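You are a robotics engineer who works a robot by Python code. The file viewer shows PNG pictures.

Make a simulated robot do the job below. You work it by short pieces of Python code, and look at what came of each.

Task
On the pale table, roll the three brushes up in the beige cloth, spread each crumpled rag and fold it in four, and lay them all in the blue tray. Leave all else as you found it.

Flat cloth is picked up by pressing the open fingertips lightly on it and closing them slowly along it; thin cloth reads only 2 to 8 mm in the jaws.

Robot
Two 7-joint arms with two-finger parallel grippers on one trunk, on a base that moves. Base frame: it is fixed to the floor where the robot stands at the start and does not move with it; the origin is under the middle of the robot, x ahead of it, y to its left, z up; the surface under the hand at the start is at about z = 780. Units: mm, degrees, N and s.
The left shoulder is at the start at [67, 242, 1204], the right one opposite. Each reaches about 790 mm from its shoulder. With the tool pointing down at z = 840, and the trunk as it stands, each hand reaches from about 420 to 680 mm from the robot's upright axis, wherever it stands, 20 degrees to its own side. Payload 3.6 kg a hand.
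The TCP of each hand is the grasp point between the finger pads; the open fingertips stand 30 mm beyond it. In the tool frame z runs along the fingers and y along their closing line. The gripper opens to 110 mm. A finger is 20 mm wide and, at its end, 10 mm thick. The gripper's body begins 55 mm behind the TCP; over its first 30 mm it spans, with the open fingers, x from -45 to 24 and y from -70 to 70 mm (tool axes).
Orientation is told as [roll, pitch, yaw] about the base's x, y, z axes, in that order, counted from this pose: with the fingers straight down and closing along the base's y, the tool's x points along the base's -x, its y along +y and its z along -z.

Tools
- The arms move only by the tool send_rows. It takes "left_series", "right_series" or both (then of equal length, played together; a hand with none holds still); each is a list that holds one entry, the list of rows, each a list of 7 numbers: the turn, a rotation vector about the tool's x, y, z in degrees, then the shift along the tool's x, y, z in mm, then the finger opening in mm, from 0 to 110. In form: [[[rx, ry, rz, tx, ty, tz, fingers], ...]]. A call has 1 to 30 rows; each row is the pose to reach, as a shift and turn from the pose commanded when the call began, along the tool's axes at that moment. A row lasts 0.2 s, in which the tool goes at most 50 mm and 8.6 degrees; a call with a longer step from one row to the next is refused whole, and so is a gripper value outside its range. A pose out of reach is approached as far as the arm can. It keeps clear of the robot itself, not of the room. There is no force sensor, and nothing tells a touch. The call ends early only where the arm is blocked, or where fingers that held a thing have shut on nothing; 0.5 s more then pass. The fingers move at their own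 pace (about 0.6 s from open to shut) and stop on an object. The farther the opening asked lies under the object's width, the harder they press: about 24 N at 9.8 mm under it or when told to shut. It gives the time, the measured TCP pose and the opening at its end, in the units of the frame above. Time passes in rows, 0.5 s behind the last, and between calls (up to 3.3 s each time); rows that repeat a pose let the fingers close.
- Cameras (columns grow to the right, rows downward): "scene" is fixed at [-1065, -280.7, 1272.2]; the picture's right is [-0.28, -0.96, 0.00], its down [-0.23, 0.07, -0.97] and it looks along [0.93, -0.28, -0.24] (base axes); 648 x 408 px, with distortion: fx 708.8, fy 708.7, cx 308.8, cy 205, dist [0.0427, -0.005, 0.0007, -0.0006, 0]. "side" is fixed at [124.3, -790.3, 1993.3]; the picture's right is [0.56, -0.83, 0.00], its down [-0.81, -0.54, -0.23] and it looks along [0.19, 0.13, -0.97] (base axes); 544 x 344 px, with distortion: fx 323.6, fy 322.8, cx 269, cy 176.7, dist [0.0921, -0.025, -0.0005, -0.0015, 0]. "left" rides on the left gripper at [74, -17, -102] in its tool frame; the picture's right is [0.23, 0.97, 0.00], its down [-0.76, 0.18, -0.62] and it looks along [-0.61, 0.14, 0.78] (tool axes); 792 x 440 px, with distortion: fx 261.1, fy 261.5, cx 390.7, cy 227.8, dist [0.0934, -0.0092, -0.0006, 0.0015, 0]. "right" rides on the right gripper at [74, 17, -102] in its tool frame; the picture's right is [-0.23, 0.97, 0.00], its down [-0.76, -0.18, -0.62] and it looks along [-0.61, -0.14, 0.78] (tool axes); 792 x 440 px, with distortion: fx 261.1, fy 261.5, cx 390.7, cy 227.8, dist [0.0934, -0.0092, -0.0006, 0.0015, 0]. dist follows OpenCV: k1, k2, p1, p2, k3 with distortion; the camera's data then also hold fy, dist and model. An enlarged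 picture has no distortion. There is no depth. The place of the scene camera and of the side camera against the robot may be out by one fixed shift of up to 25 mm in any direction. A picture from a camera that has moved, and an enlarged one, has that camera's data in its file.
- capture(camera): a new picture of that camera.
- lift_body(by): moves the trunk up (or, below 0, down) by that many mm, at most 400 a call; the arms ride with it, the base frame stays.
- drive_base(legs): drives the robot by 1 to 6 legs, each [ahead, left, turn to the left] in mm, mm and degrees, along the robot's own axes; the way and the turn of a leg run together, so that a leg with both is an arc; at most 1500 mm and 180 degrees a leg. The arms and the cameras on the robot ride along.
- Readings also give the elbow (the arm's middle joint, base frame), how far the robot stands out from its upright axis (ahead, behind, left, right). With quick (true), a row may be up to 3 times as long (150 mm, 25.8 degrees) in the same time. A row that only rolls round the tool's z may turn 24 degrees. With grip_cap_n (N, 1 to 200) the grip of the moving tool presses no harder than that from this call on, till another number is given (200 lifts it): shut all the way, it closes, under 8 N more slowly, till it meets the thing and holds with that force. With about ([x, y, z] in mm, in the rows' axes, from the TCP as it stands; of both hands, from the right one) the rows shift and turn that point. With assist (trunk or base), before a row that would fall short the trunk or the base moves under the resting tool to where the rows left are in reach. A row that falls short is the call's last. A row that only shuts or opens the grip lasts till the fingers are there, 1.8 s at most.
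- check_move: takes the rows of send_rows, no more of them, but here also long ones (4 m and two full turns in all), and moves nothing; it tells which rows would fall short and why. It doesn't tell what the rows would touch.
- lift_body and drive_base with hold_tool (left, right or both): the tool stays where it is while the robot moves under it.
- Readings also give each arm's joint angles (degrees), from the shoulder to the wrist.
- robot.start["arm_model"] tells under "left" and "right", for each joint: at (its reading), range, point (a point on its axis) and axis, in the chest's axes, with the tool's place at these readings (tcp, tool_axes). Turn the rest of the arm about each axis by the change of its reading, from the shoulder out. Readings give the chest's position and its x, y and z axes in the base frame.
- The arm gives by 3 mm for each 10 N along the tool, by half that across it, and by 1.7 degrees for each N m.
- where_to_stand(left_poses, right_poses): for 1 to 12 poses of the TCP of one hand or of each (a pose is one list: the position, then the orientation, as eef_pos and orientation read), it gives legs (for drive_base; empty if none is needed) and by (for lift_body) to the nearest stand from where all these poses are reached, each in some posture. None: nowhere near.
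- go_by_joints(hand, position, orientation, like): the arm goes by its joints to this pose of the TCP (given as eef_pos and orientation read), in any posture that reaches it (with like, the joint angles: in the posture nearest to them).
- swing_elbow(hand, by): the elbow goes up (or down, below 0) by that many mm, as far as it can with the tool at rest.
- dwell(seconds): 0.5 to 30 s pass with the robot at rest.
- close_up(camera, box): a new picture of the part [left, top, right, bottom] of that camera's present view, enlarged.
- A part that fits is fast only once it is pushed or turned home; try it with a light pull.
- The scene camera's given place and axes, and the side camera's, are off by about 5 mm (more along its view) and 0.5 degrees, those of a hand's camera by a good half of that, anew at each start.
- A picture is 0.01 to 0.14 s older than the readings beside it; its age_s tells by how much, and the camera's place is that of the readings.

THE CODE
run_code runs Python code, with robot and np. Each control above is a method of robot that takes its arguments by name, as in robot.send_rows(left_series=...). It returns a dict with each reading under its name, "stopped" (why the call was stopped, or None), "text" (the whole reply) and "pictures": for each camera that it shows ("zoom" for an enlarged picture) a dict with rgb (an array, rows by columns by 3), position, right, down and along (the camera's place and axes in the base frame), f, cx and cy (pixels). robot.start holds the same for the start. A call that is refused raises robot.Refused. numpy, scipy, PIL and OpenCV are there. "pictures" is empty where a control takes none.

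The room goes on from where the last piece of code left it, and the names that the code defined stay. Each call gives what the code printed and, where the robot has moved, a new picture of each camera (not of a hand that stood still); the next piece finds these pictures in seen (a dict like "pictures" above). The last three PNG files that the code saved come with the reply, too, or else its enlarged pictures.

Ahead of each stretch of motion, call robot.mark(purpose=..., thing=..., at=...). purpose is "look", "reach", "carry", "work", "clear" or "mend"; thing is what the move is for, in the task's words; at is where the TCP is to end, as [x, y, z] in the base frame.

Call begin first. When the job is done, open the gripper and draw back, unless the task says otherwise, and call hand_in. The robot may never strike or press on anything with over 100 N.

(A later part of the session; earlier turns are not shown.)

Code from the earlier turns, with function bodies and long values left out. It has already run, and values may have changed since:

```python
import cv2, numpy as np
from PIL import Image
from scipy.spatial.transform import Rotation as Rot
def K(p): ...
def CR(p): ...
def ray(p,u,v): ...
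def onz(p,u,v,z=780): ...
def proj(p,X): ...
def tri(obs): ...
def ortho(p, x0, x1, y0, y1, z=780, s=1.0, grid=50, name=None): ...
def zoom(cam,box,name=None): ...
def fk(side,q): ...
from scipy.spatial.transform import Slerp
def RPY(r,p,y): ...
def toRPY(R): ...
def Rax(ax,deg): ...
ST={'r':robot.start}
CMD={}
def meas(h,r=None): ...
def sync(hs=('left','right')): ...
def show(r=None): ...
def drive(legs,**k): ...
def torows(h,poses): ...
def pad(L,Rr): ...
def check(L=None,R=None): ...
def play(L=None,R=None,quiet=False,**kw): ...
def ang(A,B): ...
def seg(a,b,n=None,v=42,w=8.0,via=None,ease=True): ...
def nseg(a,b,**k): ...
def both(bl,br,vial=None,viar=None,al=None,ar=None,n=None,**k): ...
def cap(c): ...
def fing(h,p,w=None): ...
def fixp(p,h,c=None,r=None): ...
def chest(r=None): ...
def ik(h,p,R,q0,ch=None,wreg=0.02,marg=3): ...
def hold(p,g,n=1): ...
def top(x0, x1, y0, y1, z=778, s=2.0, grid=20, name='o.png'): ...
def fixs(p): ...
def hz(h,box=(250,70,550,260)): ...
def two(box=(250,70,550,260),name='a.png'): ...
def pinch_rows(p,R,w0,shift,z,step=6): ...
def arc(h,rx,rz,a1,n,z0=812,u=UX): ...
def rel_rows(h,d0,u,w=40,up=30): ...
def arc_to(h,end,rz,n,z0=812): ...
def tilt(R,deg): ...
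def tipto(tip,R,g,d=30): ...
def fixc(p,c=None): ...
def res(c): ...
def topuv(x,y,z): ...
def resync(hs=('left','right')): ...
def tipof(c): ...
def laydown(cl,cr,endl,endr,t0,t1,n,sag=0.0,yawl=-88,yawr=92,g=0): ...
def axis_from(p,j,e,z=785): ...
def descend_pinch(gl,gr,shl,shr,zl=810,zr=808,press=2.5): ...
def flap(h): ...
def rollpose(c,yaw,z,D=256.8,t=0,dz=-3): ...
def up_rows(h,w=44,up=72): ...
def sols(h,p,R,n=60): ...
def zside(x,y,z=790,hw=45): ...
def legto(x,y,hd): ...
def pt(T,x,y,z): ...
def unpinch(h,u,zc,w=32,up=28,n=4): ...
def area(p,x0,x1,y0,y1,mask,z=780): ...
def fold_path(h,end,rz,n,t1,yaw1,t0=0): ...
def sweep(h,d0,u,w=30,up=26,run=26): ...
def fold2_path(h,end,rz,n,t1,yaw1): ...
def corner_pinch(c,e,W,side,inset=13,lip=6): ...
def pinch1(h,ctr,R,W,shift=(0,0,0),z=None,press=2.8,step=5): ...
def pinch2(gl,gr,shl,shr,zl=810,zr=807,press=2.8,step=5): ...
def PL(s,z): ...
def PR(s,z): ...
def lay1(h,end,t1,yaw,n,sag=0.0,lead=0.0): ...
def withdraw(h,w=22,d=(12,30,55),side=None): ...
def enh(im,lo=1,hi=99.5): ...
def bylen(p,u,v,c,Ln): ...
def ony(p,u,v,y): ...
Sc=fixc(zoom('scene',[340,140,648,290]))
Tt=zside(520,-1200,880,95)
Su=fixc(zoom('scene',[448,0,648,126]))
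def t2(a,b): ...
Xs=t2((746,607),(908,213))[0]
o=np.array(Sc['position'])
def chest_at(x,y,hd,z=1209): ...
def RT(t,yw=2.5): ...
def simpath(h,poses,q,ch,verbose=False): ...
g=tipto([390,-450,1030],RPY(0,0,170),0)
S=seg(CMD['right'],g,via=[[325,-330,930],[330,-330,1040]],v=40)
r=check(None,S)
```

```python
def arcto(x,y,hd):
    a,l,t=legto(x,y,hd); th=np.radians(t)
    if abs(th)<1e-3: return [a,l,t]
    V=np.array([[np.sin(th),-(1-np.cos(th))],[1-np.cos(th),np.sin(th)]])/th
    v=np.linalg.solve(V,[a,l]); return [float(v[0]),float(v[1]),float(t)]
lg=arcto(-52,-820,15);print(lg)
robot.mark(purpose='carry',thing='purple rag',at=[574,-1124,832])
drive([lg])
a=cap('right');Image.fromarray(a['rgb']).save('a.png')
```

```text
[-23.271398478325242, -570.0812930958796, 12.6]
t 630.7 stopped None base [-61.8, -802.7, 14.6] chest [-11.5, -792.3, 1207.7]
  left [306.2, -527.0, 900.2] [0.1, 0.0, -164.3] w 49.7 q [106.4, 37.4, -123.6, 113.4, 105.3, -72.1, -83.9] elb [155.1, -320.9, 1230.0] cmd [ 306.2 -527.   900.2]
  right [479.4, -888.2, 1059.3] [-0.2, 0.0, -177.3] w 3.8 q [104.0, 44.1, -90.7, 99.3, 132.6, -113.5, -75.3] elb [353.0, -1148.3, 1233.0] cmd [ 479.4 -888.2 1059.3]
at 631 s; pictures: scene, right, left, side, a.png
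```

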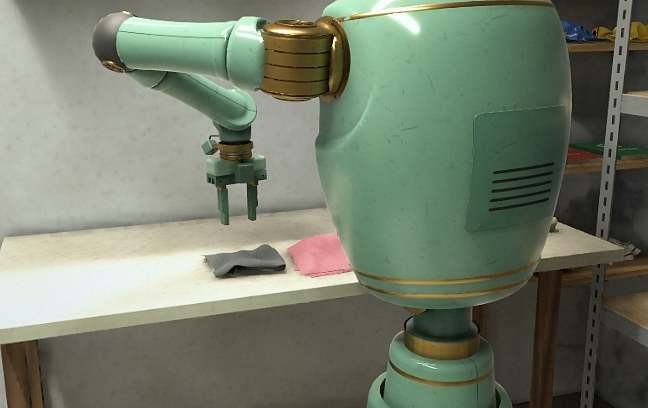

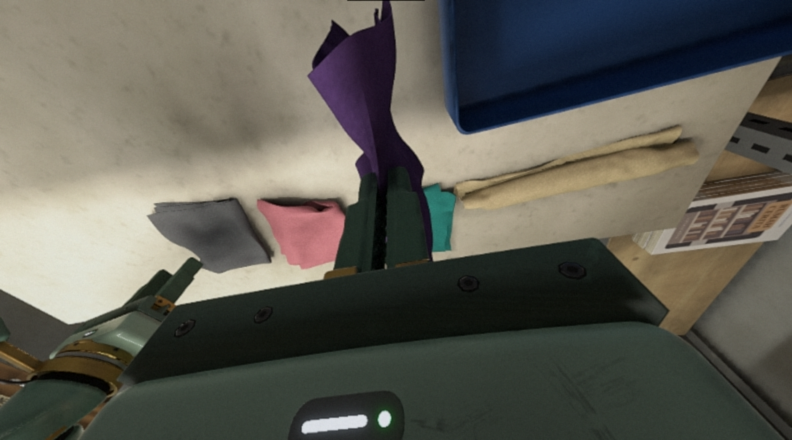

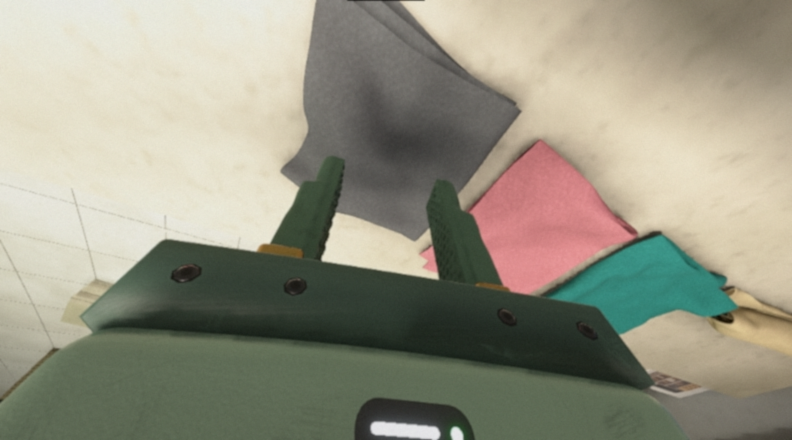

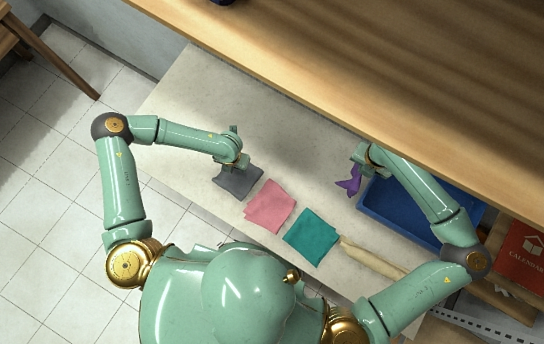

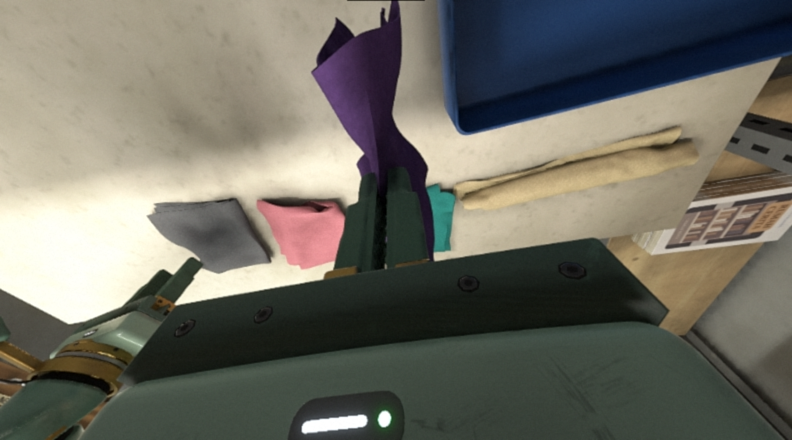

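```python
def chain(h,pts,R1,n=None,g=0,v=40):
    """smooth spline of fingertip through pts, slerp to R1"""
    from scipy.interpolate import CubicSpline
    c=CMD[h];P=np.array([tipof(c)]+[np.array(p,float) for p in pts]);t=np.r_[0,np.cumsum(np.linalg.norm(np.diff(P,axis=0),axis=1)**0.5)]
    cs=CubicSpline(t,P,bc_type='natural');tt=np.linspace(0,t[-1],400);B=cs(tt);s=np.r_[0,np.cumsum(np.linalg.norm(np.diff(B,axis=0),axis=1))]
    A=ang(c[1],R1);n=n or int(np.ceil(max(s[-1]/v,A/8.0)+0.9));w=np.ones(n);w[0]=w[-1]=.55
    sl=Slerp([0,1],Rot.from_matrix([c[1],R1]));gg=c[2] if g is None else g
    return [tipto(cs(np.interp(u*s[-1],s,tt)),sl(u).as_matrix(),c[2]+(gg-c[2])*u) for u in np.minimum(np.cumsum(w)/w.sum(),1)]
S=chain('right',[[545,-965,1040],[574,-1010,1010],[575,-1000,965],[575,-984,930]],RT(0),v=28)
print([tipof(x).round().tolist() for x in S])
gl=[np.array([262,-360,945.]),RPY(0,0,-105),60]
L=seg(CMD['left'],gl,n=len(S))
sv=CMD['right'];CMD['right']=S[-1];F=lay1('right',[580,-1108,807],28,(180,2.5),8,sag=-0.2);CMD['right']=F[-1];W=withdraw('right',side=[0,-10,-3]);CMD['right']=sv
r=check(L,S+F+W)
```

```text
[[490.0, -899.0, 1033.0], [508.0, -919.0, 1038.0], [526.0, -940.0, 1041.0], [543.0, -962.0, 1041.0], [558.0, -984.0, 1034.0], [570.0, -1004.0, 1020.0], [576.0, -1011.0, 995.0], [575.0, -1002.0, 969.0], [575.0, -990.0, 944.0], [575.0, -984.0, 930.0]]
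every row is in reach
at 633 s; pictures: scene, side
```

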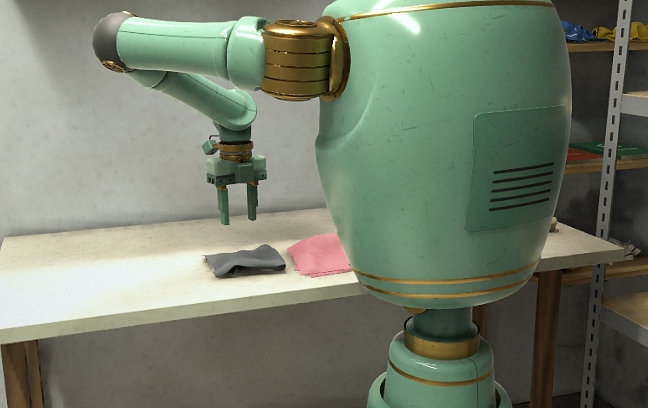

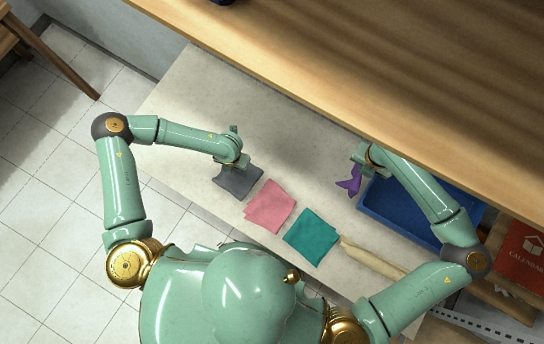

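```python
S=chain('right',[[540,-960,1048],[574,-1016,1022],[575,-1004,970],[575,-984,932]],RT(0),v=28)
L=seg(CMD['left'],gl,n=len(S))
r=check(L,S)
if 'every row' in r['text']:
    robot.mark(purpose='carry',thing='purple rag',at=[580,-1122,833])
    play(L,S)
    z=hz('right',(170,0,620,300)); Image.fromarray(z['rgb']).save('a.png')
    T=zside(575,-1000,860,45);Image.fromarray(T['rgb']).save('b.png')
```

```text
every row is in reach
t 636.5 stopped None base [-61.9, -802.3, 14.6] chest [-12.2, -790.7, 1208.7]
  left [261.5, -359.6, 945.4] [-0.1, -0.1, -105.1] w 58.6 q [115.3, 66.6, -125.3, 113.7, 112.9, -82.9, -50.9] elb [13.0, -247.8, 1234.9] cmd [ 262. -360.  945.]
  right [574.2, -983.3, 962.9] [-0.2, 0.1, -177.3] w 3.8 q [87.6, 46.7, -83.7, 75.8, 117.2, -105.6, -105.7] elb [344.9, -1160.9, 1168.9] cmd [ 575. -984.  962.]
at 637 s; pictures: scene, right, left, side, a.png, b.png
```

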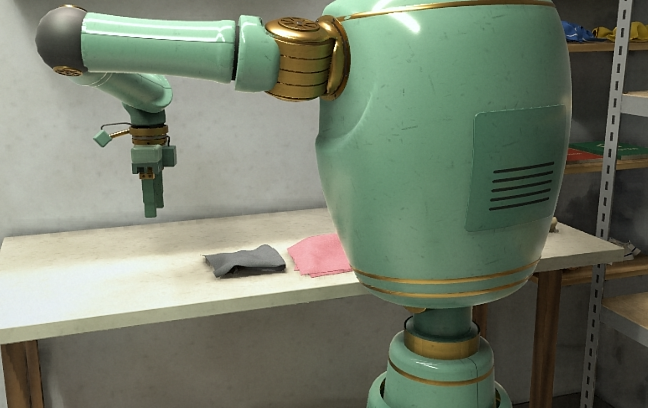

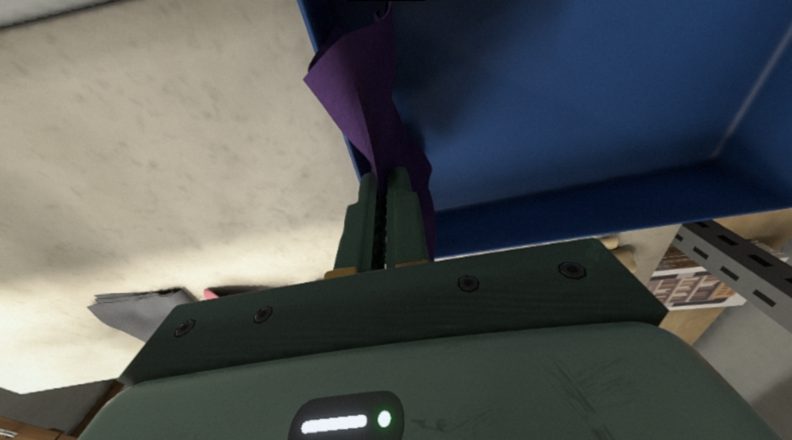

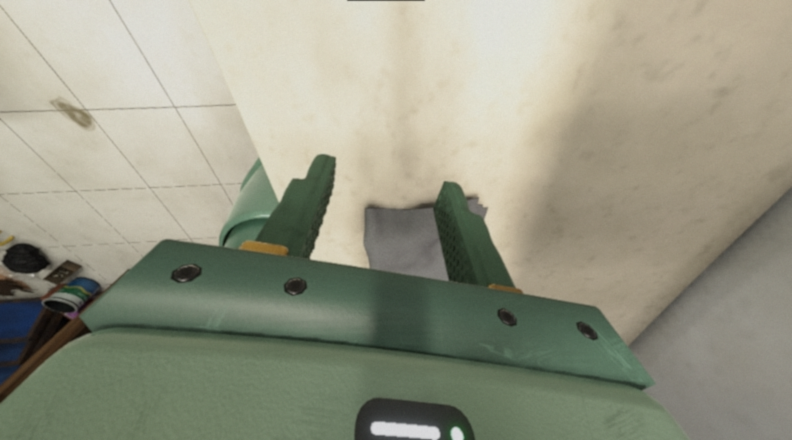

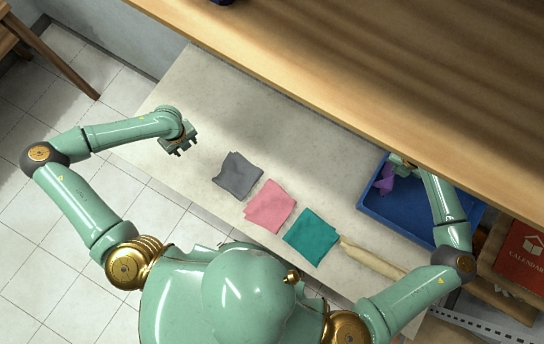

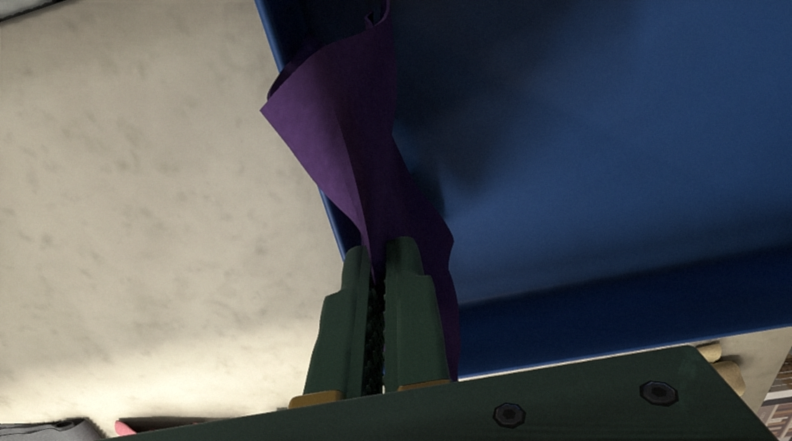

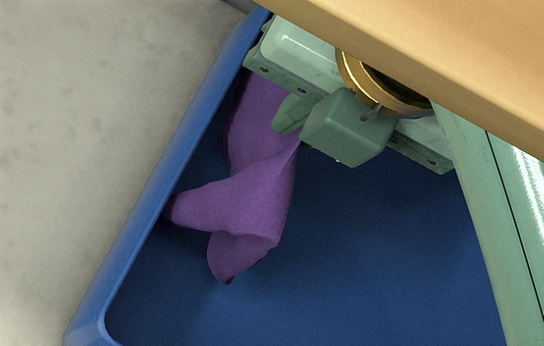

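```python
F=lay1('right',[580,-1110,807],28,(180,2.5),9,sag=-0.1)
r=check(None,F)
if 'every row' in r['text']:
    play(None,F)
    z=hz('right',(170,0,620,300)); Image.fromarray(z['rgb']).save('a.png')
    top(420,700,-1200,-920,z=795,s=3,grid=50)
```

```text
every row is in reach
t 639.0 stopped None base [-61.9, -802.3, 14.6] chest [-12.2, -790.6, 1208.6]
  left [261.5, -359.5, 945.4] [0.0, -0.1, -105.1] w 58.6 q [115.3, 66.6, -125.3, 113.7, 112.9, -82.9, -50.9] elb [13.0, -247.8, 1234.9] cmd [ 262. -360.  945.]
  right [579.3, -1123.0, 833.9] [-28.1, 0.1, -177.5] w 3.8 q [64.8, 49.9, -67.7, 37.9, 135.6, -89.4, -164.5] elb [309.9, -1185.0, 1095.9] cmd [  580.6 -1124.1   833.5]
at 640 s; pictures: scene, right, side, a.png, o.png
```

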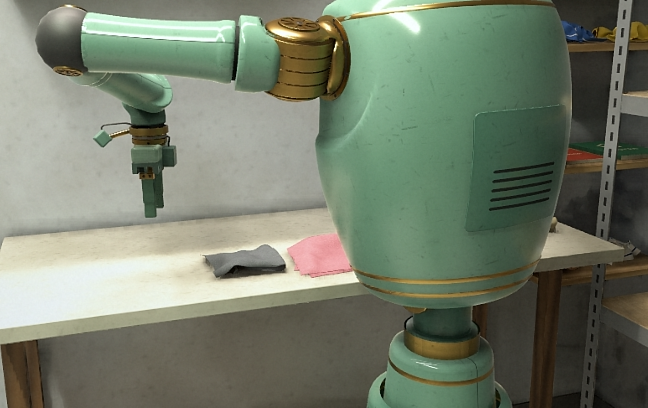

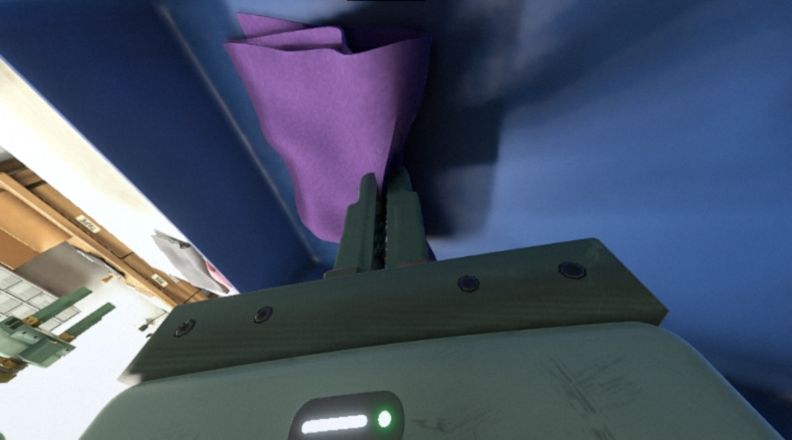

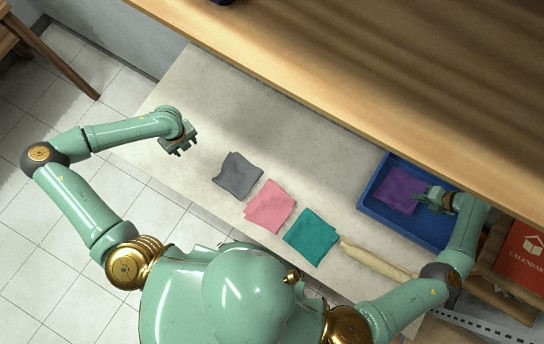

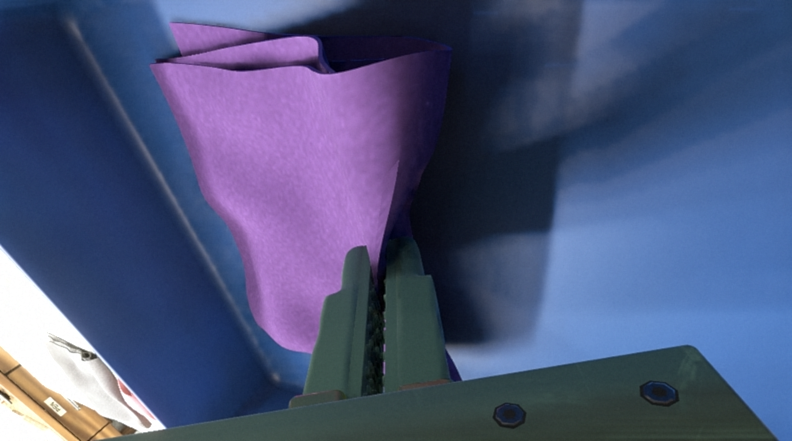

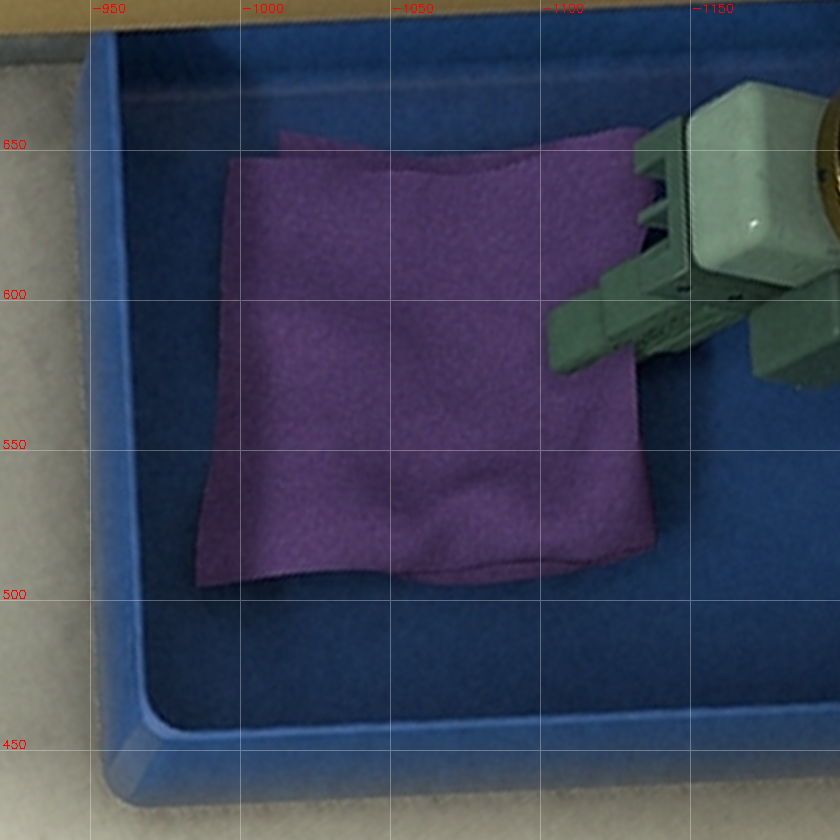

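```python
W=withdraw('right',d=(12,30,55),side=[0,-10,-3])
sv=CMD['right'];CMD['right']=W[-1]
S=chain('right',[[560,-1105,915],[450,-900,935],[330,-660,890],[294,-596,822]],RT(8,0),g=32,v=45);CMD['right']=sv
print([tipof(x).round().tolist() for x in W+S])
r=check(None,W+S)
if 'every row' in r['text']:
    robot.mark(purpose='clear',thing='purple rag',at=W[-1][0].round().tolist())
    play(None,W,quiet=True)
    zz=hz('right',(170,0,620,300)); Image.fromarray(zz['rgb']).save('b.png')
    robot.mark(purpose='reach',thing='grey rag',at=[294,-596,812])
    play(None,S)
    z=hz('right',(200,0,600,280)); Image.fromarray(z['rgb']).save('a.png');ST['z']=z
    top(420,700,-1200,-920,z=795,s=3,grid=50)
```

```text
[[580.0, -1110.0, 807.0], [580.0, -1114.0, 809.0], [580.0, -1126.0, 815.0], [581.0, -1134.0, 830.0], [581.0, -1146.0, 853.0], [577.0, -1137.0, 874.0], [565.0, -1114.0, 908.0], [547.0, -1081.0, 926.0], [527.0, -1044.0, 934.0], [506.0, -1006.0, 937.0], [486.0, -968.0, 938.0], [466.0, -930.0, 937.0], [446.0, -892.0, 935.0], [427.0, -854.0, 932.0], [408.0, -816.0, 928.0], [389.0, -778.0, 924.0], [370.0, -740.0, 917.0], [352.0, -703.0, 907.0], [333.0, -666.0, 893.0], [316.0, -634.0, 871.0], [301.0, -608.0, 841.0], [294.0, -596.0, 822.0]]
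every row is in reach
t 646.0 stopped None base [-61.9, -802.3, 14.6] chest [-12.2, -790.8, 1207.4]
  left [261.4, -359.5, 945.3] [0.0, -0.1, -105.1] w 58.6 q [115.5, 66.7, -125.3, 113.9, 113.0, -83.2, -50.8] elb [13.0, -248.0, 1234.0] cmd [ 262. -360.  945.]
  right [293.4, -599.3, 851.9] [-8.0, 0.1, -180.0] w 30.8 q [73.4, -1.7, -93.9, 84.9, 91.8, -92.4, -48.9] elb [332.0, -910.0, 1076.9] cmd [ 294.  -600.2  851.7]
at 646 s; pictures: scene, right, side, b.png, a.png, o.png
```

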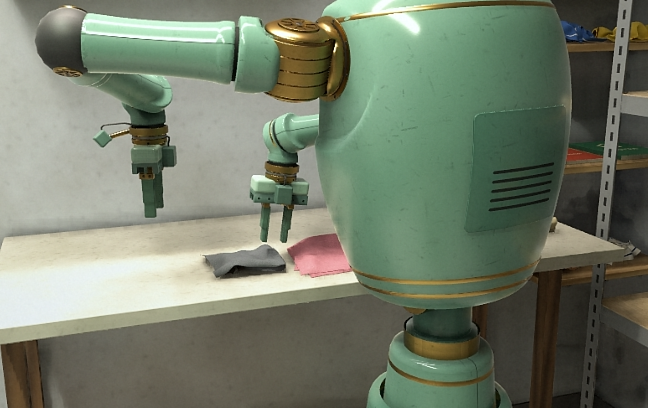

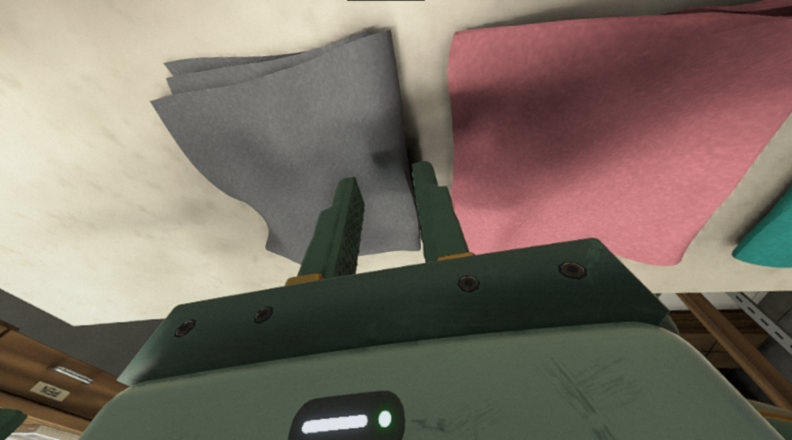

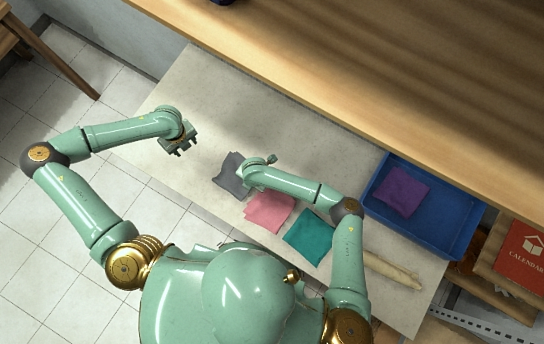

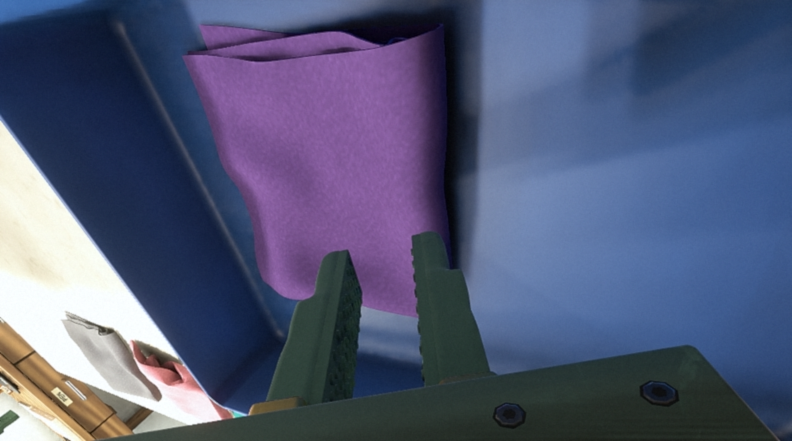

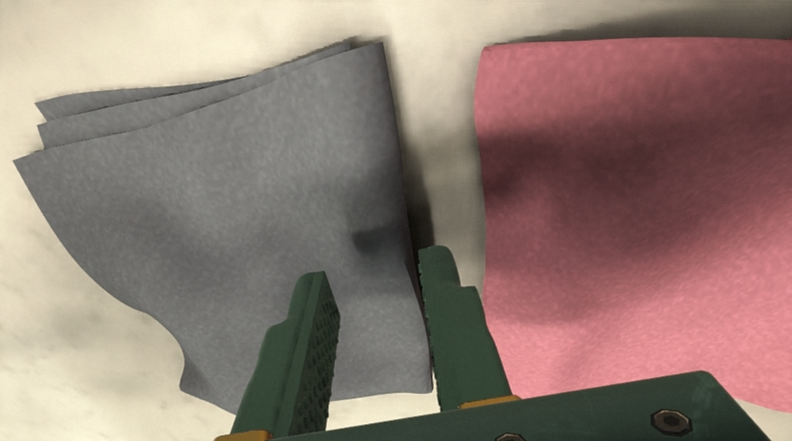

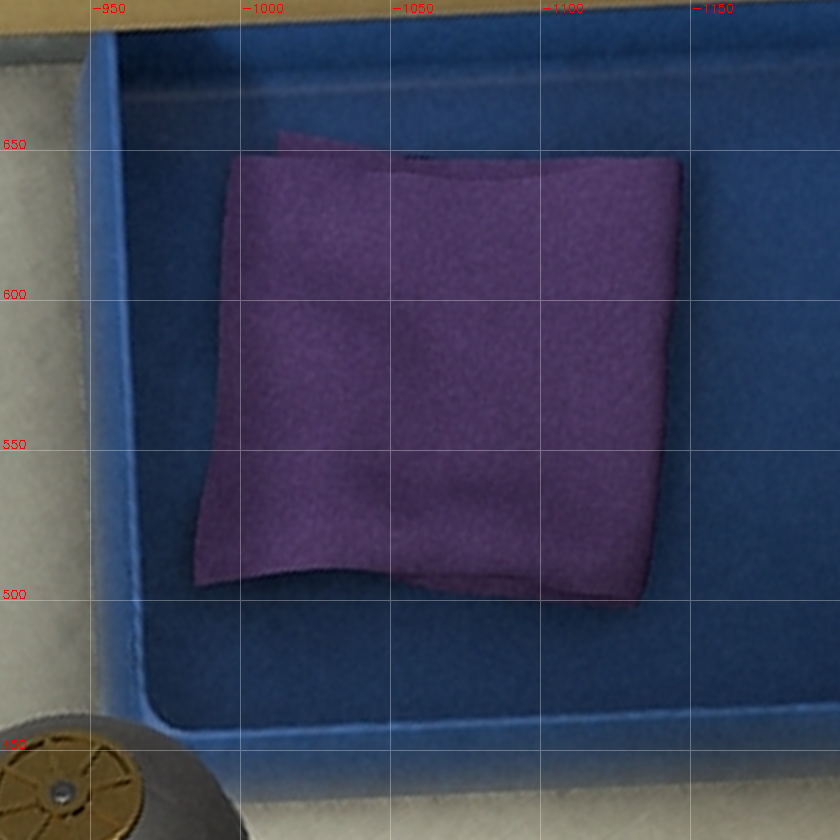

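```python
z=ST['z']
for zz in(785,792):print(zz,[onz(z,*uv,zz).round().tolist() for uv in[(383,42),(400,150),(411,240),(432,390)]])
print('pink edge',[onz(z,*uv,783).round().tolist() for uv in[(480,60),(483,200),(486,280)]])
Sc=fixc(zoom('scene',[190,200,330,290]));Image.fromarray(Sc['rgb']).resize((1296,822),Image.LANCZOS).save('b.png')
```

```text
785 [[358.0, -607.0, 785.0], [326.0, -606.0, 785.0], [292.0, -603.0, 785.0], [207.0, -598.0, 785.0]]
792 [[358.0, -608.0, 792.0], [328.0, -607.0, 792.0], [295.0, -604.0, 792.0], [213.0, -600.0, 792.0]]
pink edge [[347.0, -636.0, 783.0], [302.0, -633.0, 783.0], [268.0, -631.0, 783.0]]
at 646 s; pictures: b.png
```

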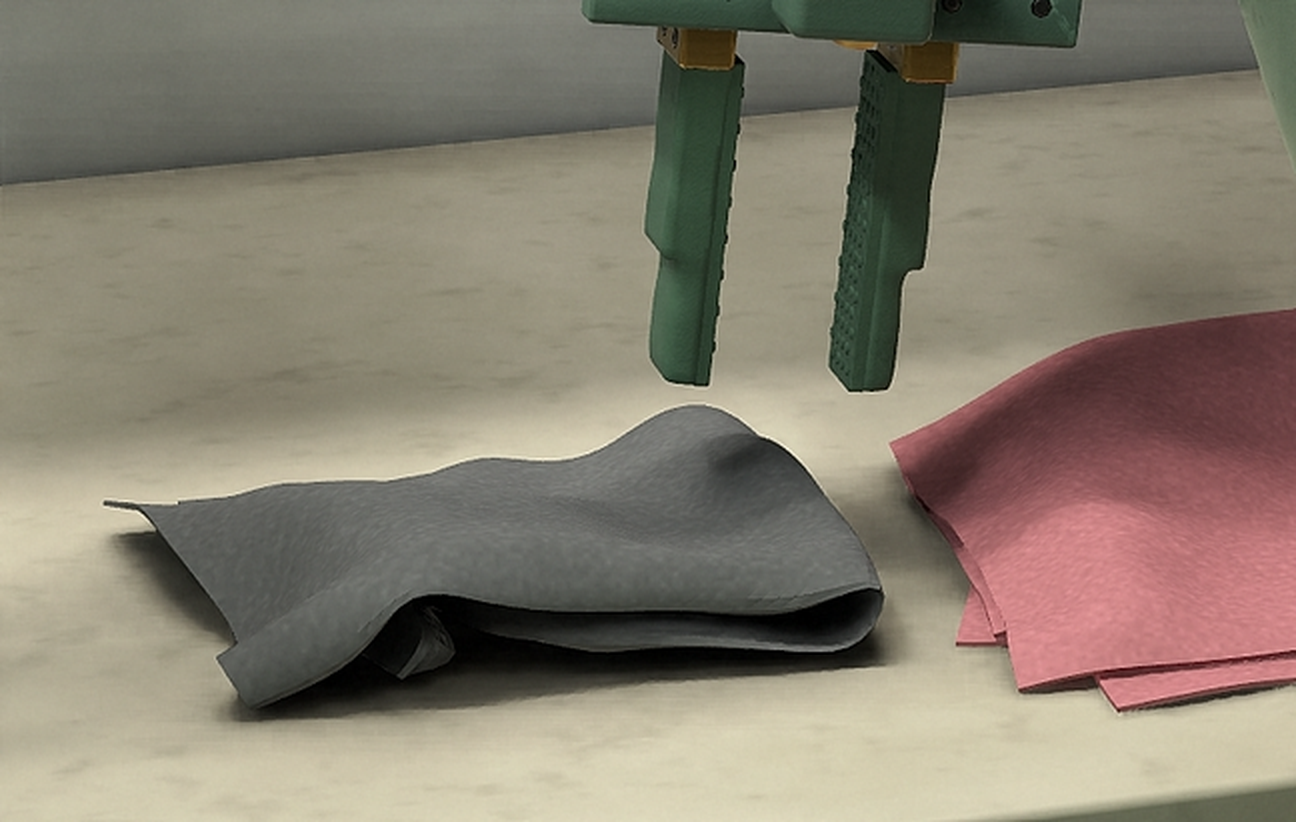

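```python
def foldpinch(x,ynose,sgn,yw,W=31,gap=5,z=810.5,t=8,step=5):
    # sgn=+1: cloth lies at +y of the nose
    R=RT(t*sgn,yw);u=Rax([0,0,1],yw)@np.array([0,sgn,0.])
    tip=np.array([x,ynose,0])+u*(W/2-gap);g=tipto(tip,R,W);g[0][2]=z
    S=seg(CMD['right'],[g[0]+[0,0,9],R,W],v=22)+[g,g]
    play(None,S,quiet=True);zc=ST['r']['right_eef_pos'][2];print('touch',zc,'cmd',z)
    ST['fp']=(g,u,zc)
    return g,u,zc
robot.mark(purpose='reach',thing='grey rag',at=[293,-597,812])
g,u,zc=foldpinch(293,-604,1,-3)
z=hz('right',(250,60,550,250)); Image.fromarray(z['rgb']).save('a.png')
Sc=fixc(zoom('scene',[190,200,330,290]));Image.fromarray(Sc['rgb']).resize((972,616),Image.LANCZOS).save('b.png')
```

```text
touch 813.2 cmd 810.5
at 647 s; pictures: scene, right, side, a.png, b.png
```

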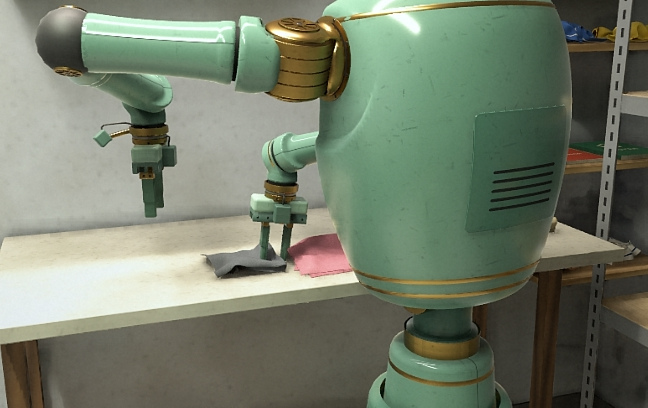

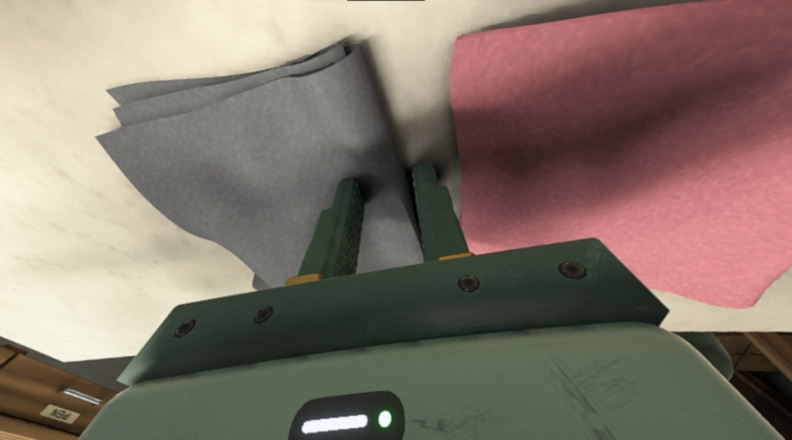

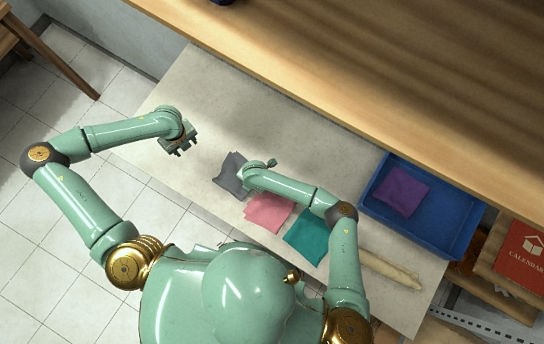

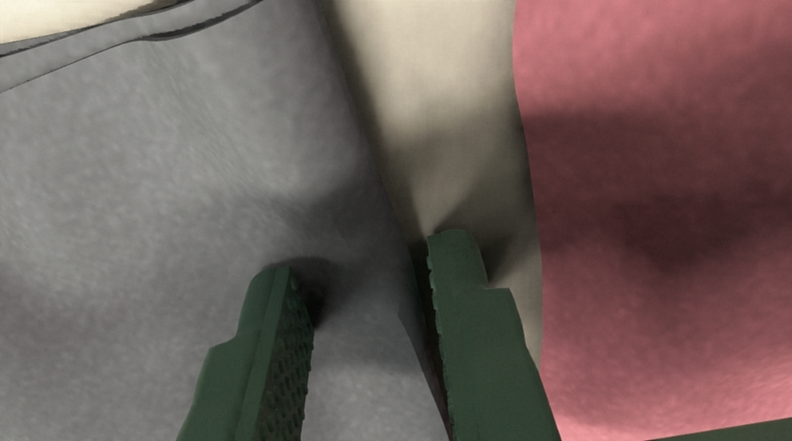

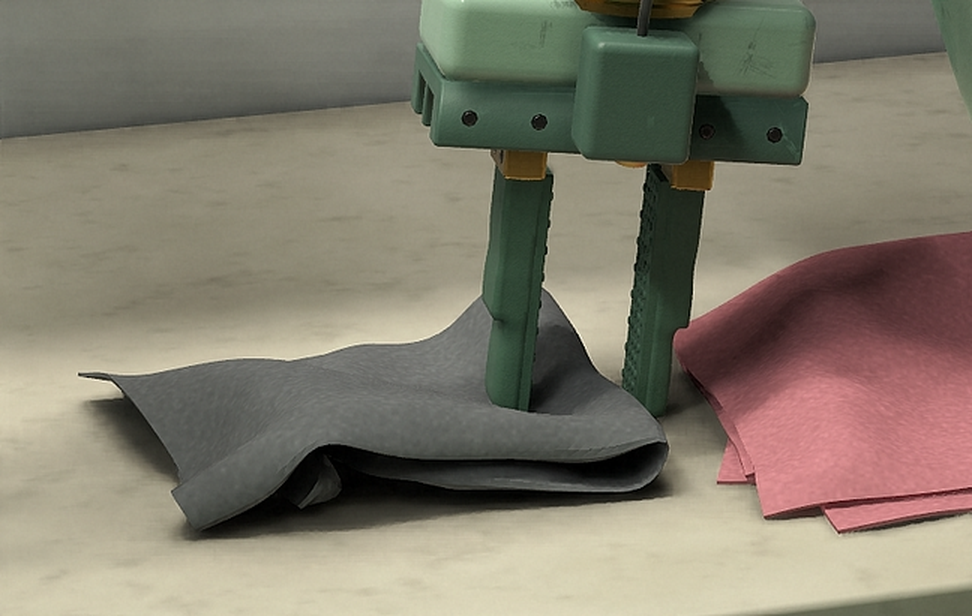

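```python
def foldclose(press=2.3,step=5):
    g,u,zc=ST['fp'];W=g[2]
    S=pinch_rows(g[0],g[1],W,u*(W/2-3),zc-press,step=step)
    return play(None,S)
foldclose()
z=hz('right',(250,40,550,250)); Image.fromarray(z['rgb']).save('a.png')
Sc=fixc(zoom('scene',[190,200,330,290]));Image.fromarray(Sc['rgb']).resize((972,616),Image.LANCZOS).save('b.png')
```

```text
t 648.6 stopped None base [-61.9, -802.3, 14.6] chest [-12.6, -791.1, 1207.5]
  left [261.2, -359.7, 945.5] [0.0, -0.1, -105.1] w 58.6 q [115.5, 66.7, -125.3, 113.9, 113.0, -83.1, -50.8] elb [13.0, -248.0, 1234.0] cmd [ 262. -360.  945.]
  right [293.4, -585.6, 812.9] [-7.9, 0.0, 177.1] w 8.6 q [69.0, -5.4, -95.0, 76.3, 86.7, -88.1, -51.2] elb [314.0, -894.9, 1056.1] cmd [ 294.  -585.2  810.9]
at 649 s; pictures: scene, right, side, a.png, b.png
```

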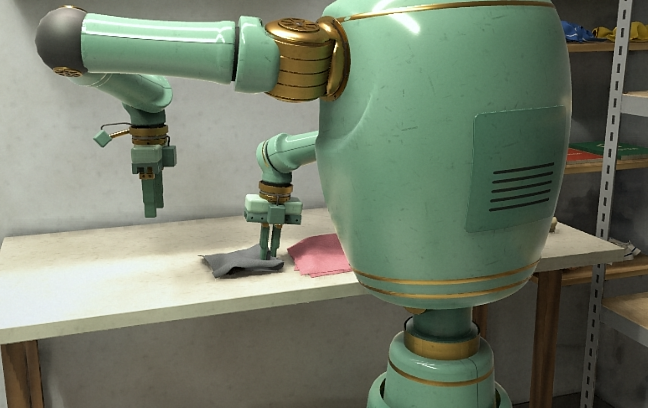

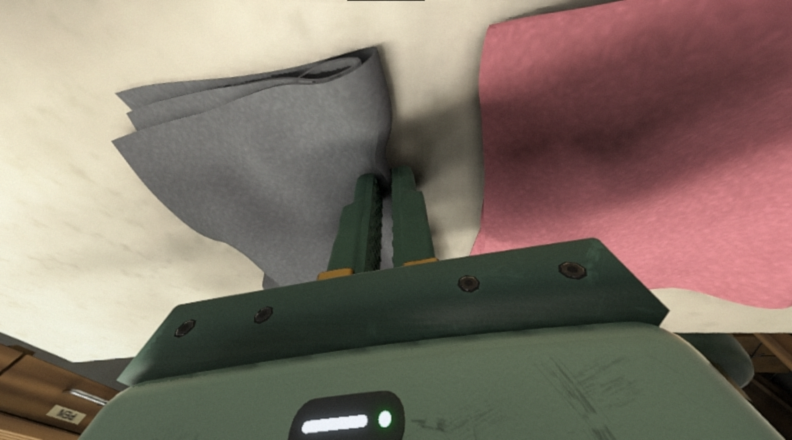

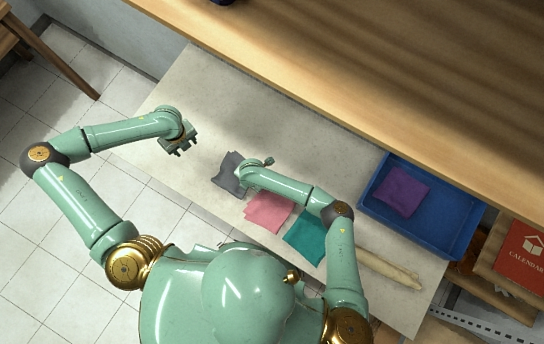

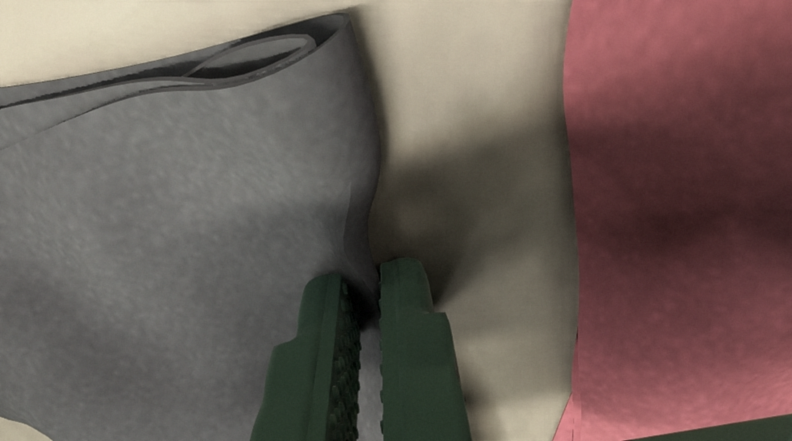

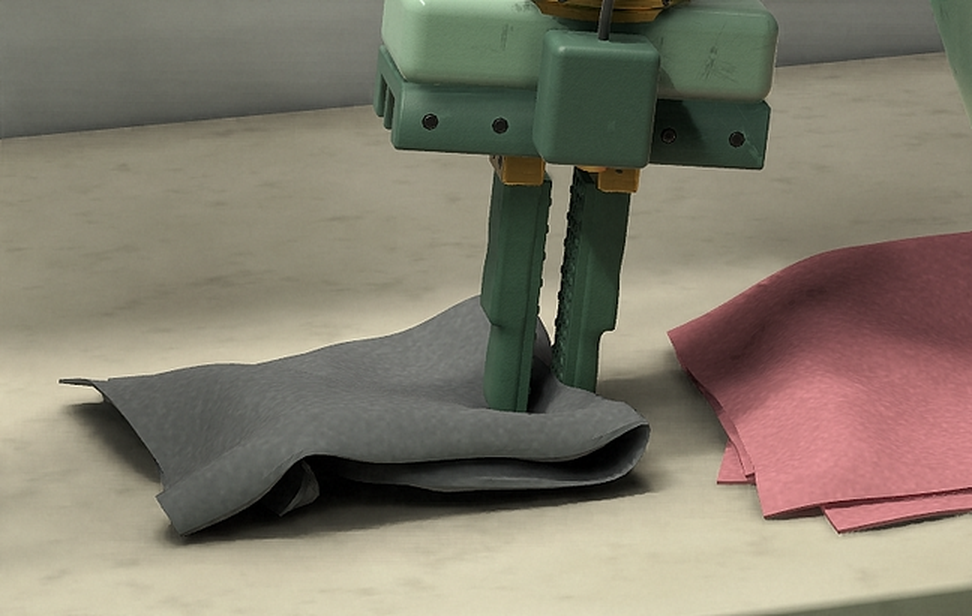

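```python
robot.mark(purpose='carry',thing='grey rag',at=[576,-1140,832])
c=CMD['right']
S=[[c[0]+[0,1,7],c[1],0],[c[0]+[0,3,17],c[1],0]]
S+=seg(S[-1],tipto([300,-560,925],RT(0,0),0),v=28)
play(None,S)
z=hz('right',(200,0,600,280)); Image.fromarray(z['rgb']).save('a.png')
Sc=fixc(zoom('scene',[170,150,350,290]));Image.fromarray(Sc['rgb']).resize((972,616),Image.LANCZOS).save('b.png')
```

```text
t 650.6 stopped None base [-61.9, -802.3, 14.6] chest [-12.3, -790.8, 1207.4]
  left [261.4, -359.5, 945.3] [0.0, -0.1, -105.1] w 58.6 q [115.5, 66.7, -125.3, 113.9, 113.0, -83.2, -50.8] elb [13.0, -248.0, 1234.0] cmd [ 262. -360.  945.]
  right [299.6, -559.7, 955.3] [-0.2, -0.1, 179.9] w 3.5 q [86.8, -13.2, -89.1, 72.9, 114.4, -109.4, -43.9] elb [325.0, -849.2, 1151.0] cmd [ 300. -560.  955.]
at 651 s; pictures: scene, right, side, a.png, b.png
```

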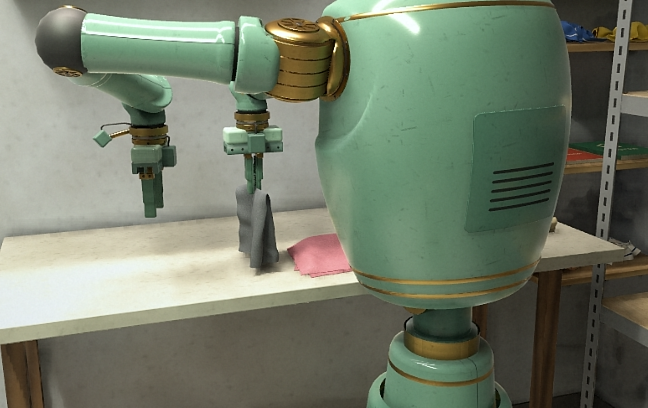

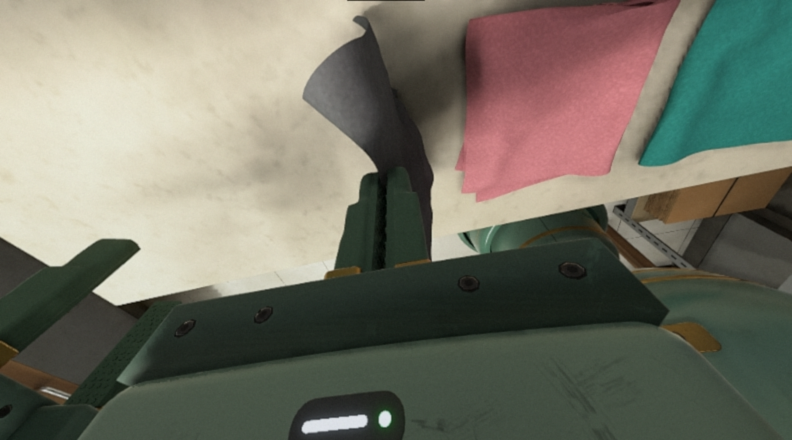

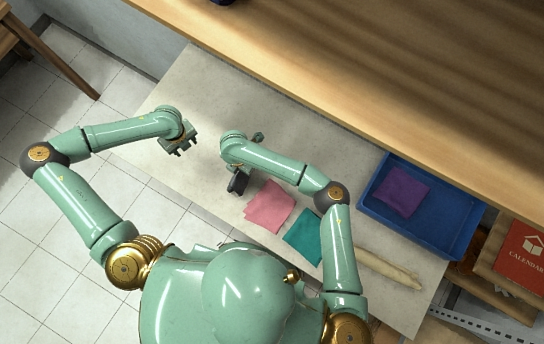

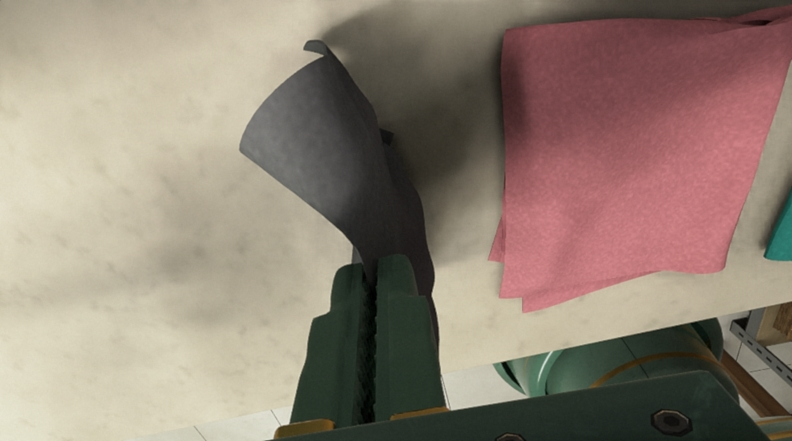

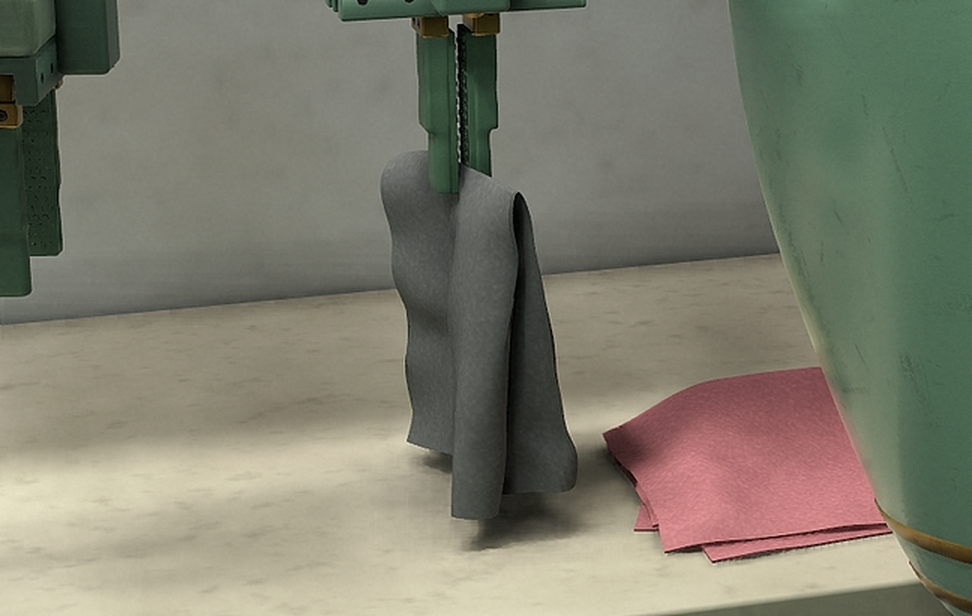

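```python
S=chain('right',[[340,-660,1015],[470,-960,1052],[570,-1190,1048],[586,-1250,1015],[587,-1268,972],[587,-1280,941]],RT(-9),v=42)
print([tipof(x).round().tolist() for x in S])
sv=CMD['right'];CMD['right']=S[-1];F=lay1('right',[582,-1153,806],-32,(180,2.5),9,sag=-0.1);CMD['right']=F[-1];W=withdraw('right',side=[0,10,-3]);CMD['right']=sv
q=np.array(ST['r']['right_joint angles']);ys=[]
for x in S+F: q,e,el=ik('right',x[0],x[1],q);ys.append(el[1])
print(min(ys))
r=check(None,S+F+W)
if 'every row' in r['text'] and min(ys)>-1310:
    play(None,S)
    z=hz('right',(170,0,620,300)); Image.fromarray(z['rgb']).save('a.png')
    T=zside(585,-1240,860,50);Image.fromarray(T['rgb']).save('b.png')
```

```text
[[305.0, -574.0, 943.0], [316.0, -600.0, 973.0], [328.0, -630.0, 998.0], [342.0, -665.0, 1017.0], [357.0, -701.0, 1029.0], [373.0, -739.0, 1037.0], [389.0, -777.0, 1042.0], [406.0, -815.0, 1046.0], [422.0, -853.0, 1048.0], [439.0, -890.0, 1050.0], [456.0, -928.0, 1051.0], [473.0, -966.0, 1052.0], [490.0, -1004.0, 1054.0], [507.0, -1042.0, 1055.0], [524.0, -1080.0, 1055.0], [541.0, -1118.0, 1055.0], [557.0, -1156.0, 1053.0], [572.0, -1194.0, 1047.0], [582.0, -1231.0, 1032.0], [587.0, -1258.0, 1001.0], [587.0, -1271.0, 962.0], [587.0, -1280.0, 941.0]]
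-1234.594830602578
every row is in reach
t 657.9 stopped None base [-61.9, -802.3, 14.6] chest [-12.1, -791.0, 1207.5]
  left [261.6, -359.6, 945.4] [0.0, -0.1, -105.1] w 58.6 q [115.5, 66.7, -125.3, 113.9, 113.0, -83.1, -50.9] elb [13.0, -248.0, 1234.0] cmd [ 262. -360.  945.]
  right [585.8, -1274.9, 971.0] [9.2, 0.1, -177.4] w 3.5 q [76.0, 61.4, -60.4, 52.4, 103.0, -112.3, -143.3] elb [294.1, -1231.0, 1156.0] cmd [  586.8 -1275.3   970.6]
at 658 s; pictures: scene, right, side, a.png, b.png
```

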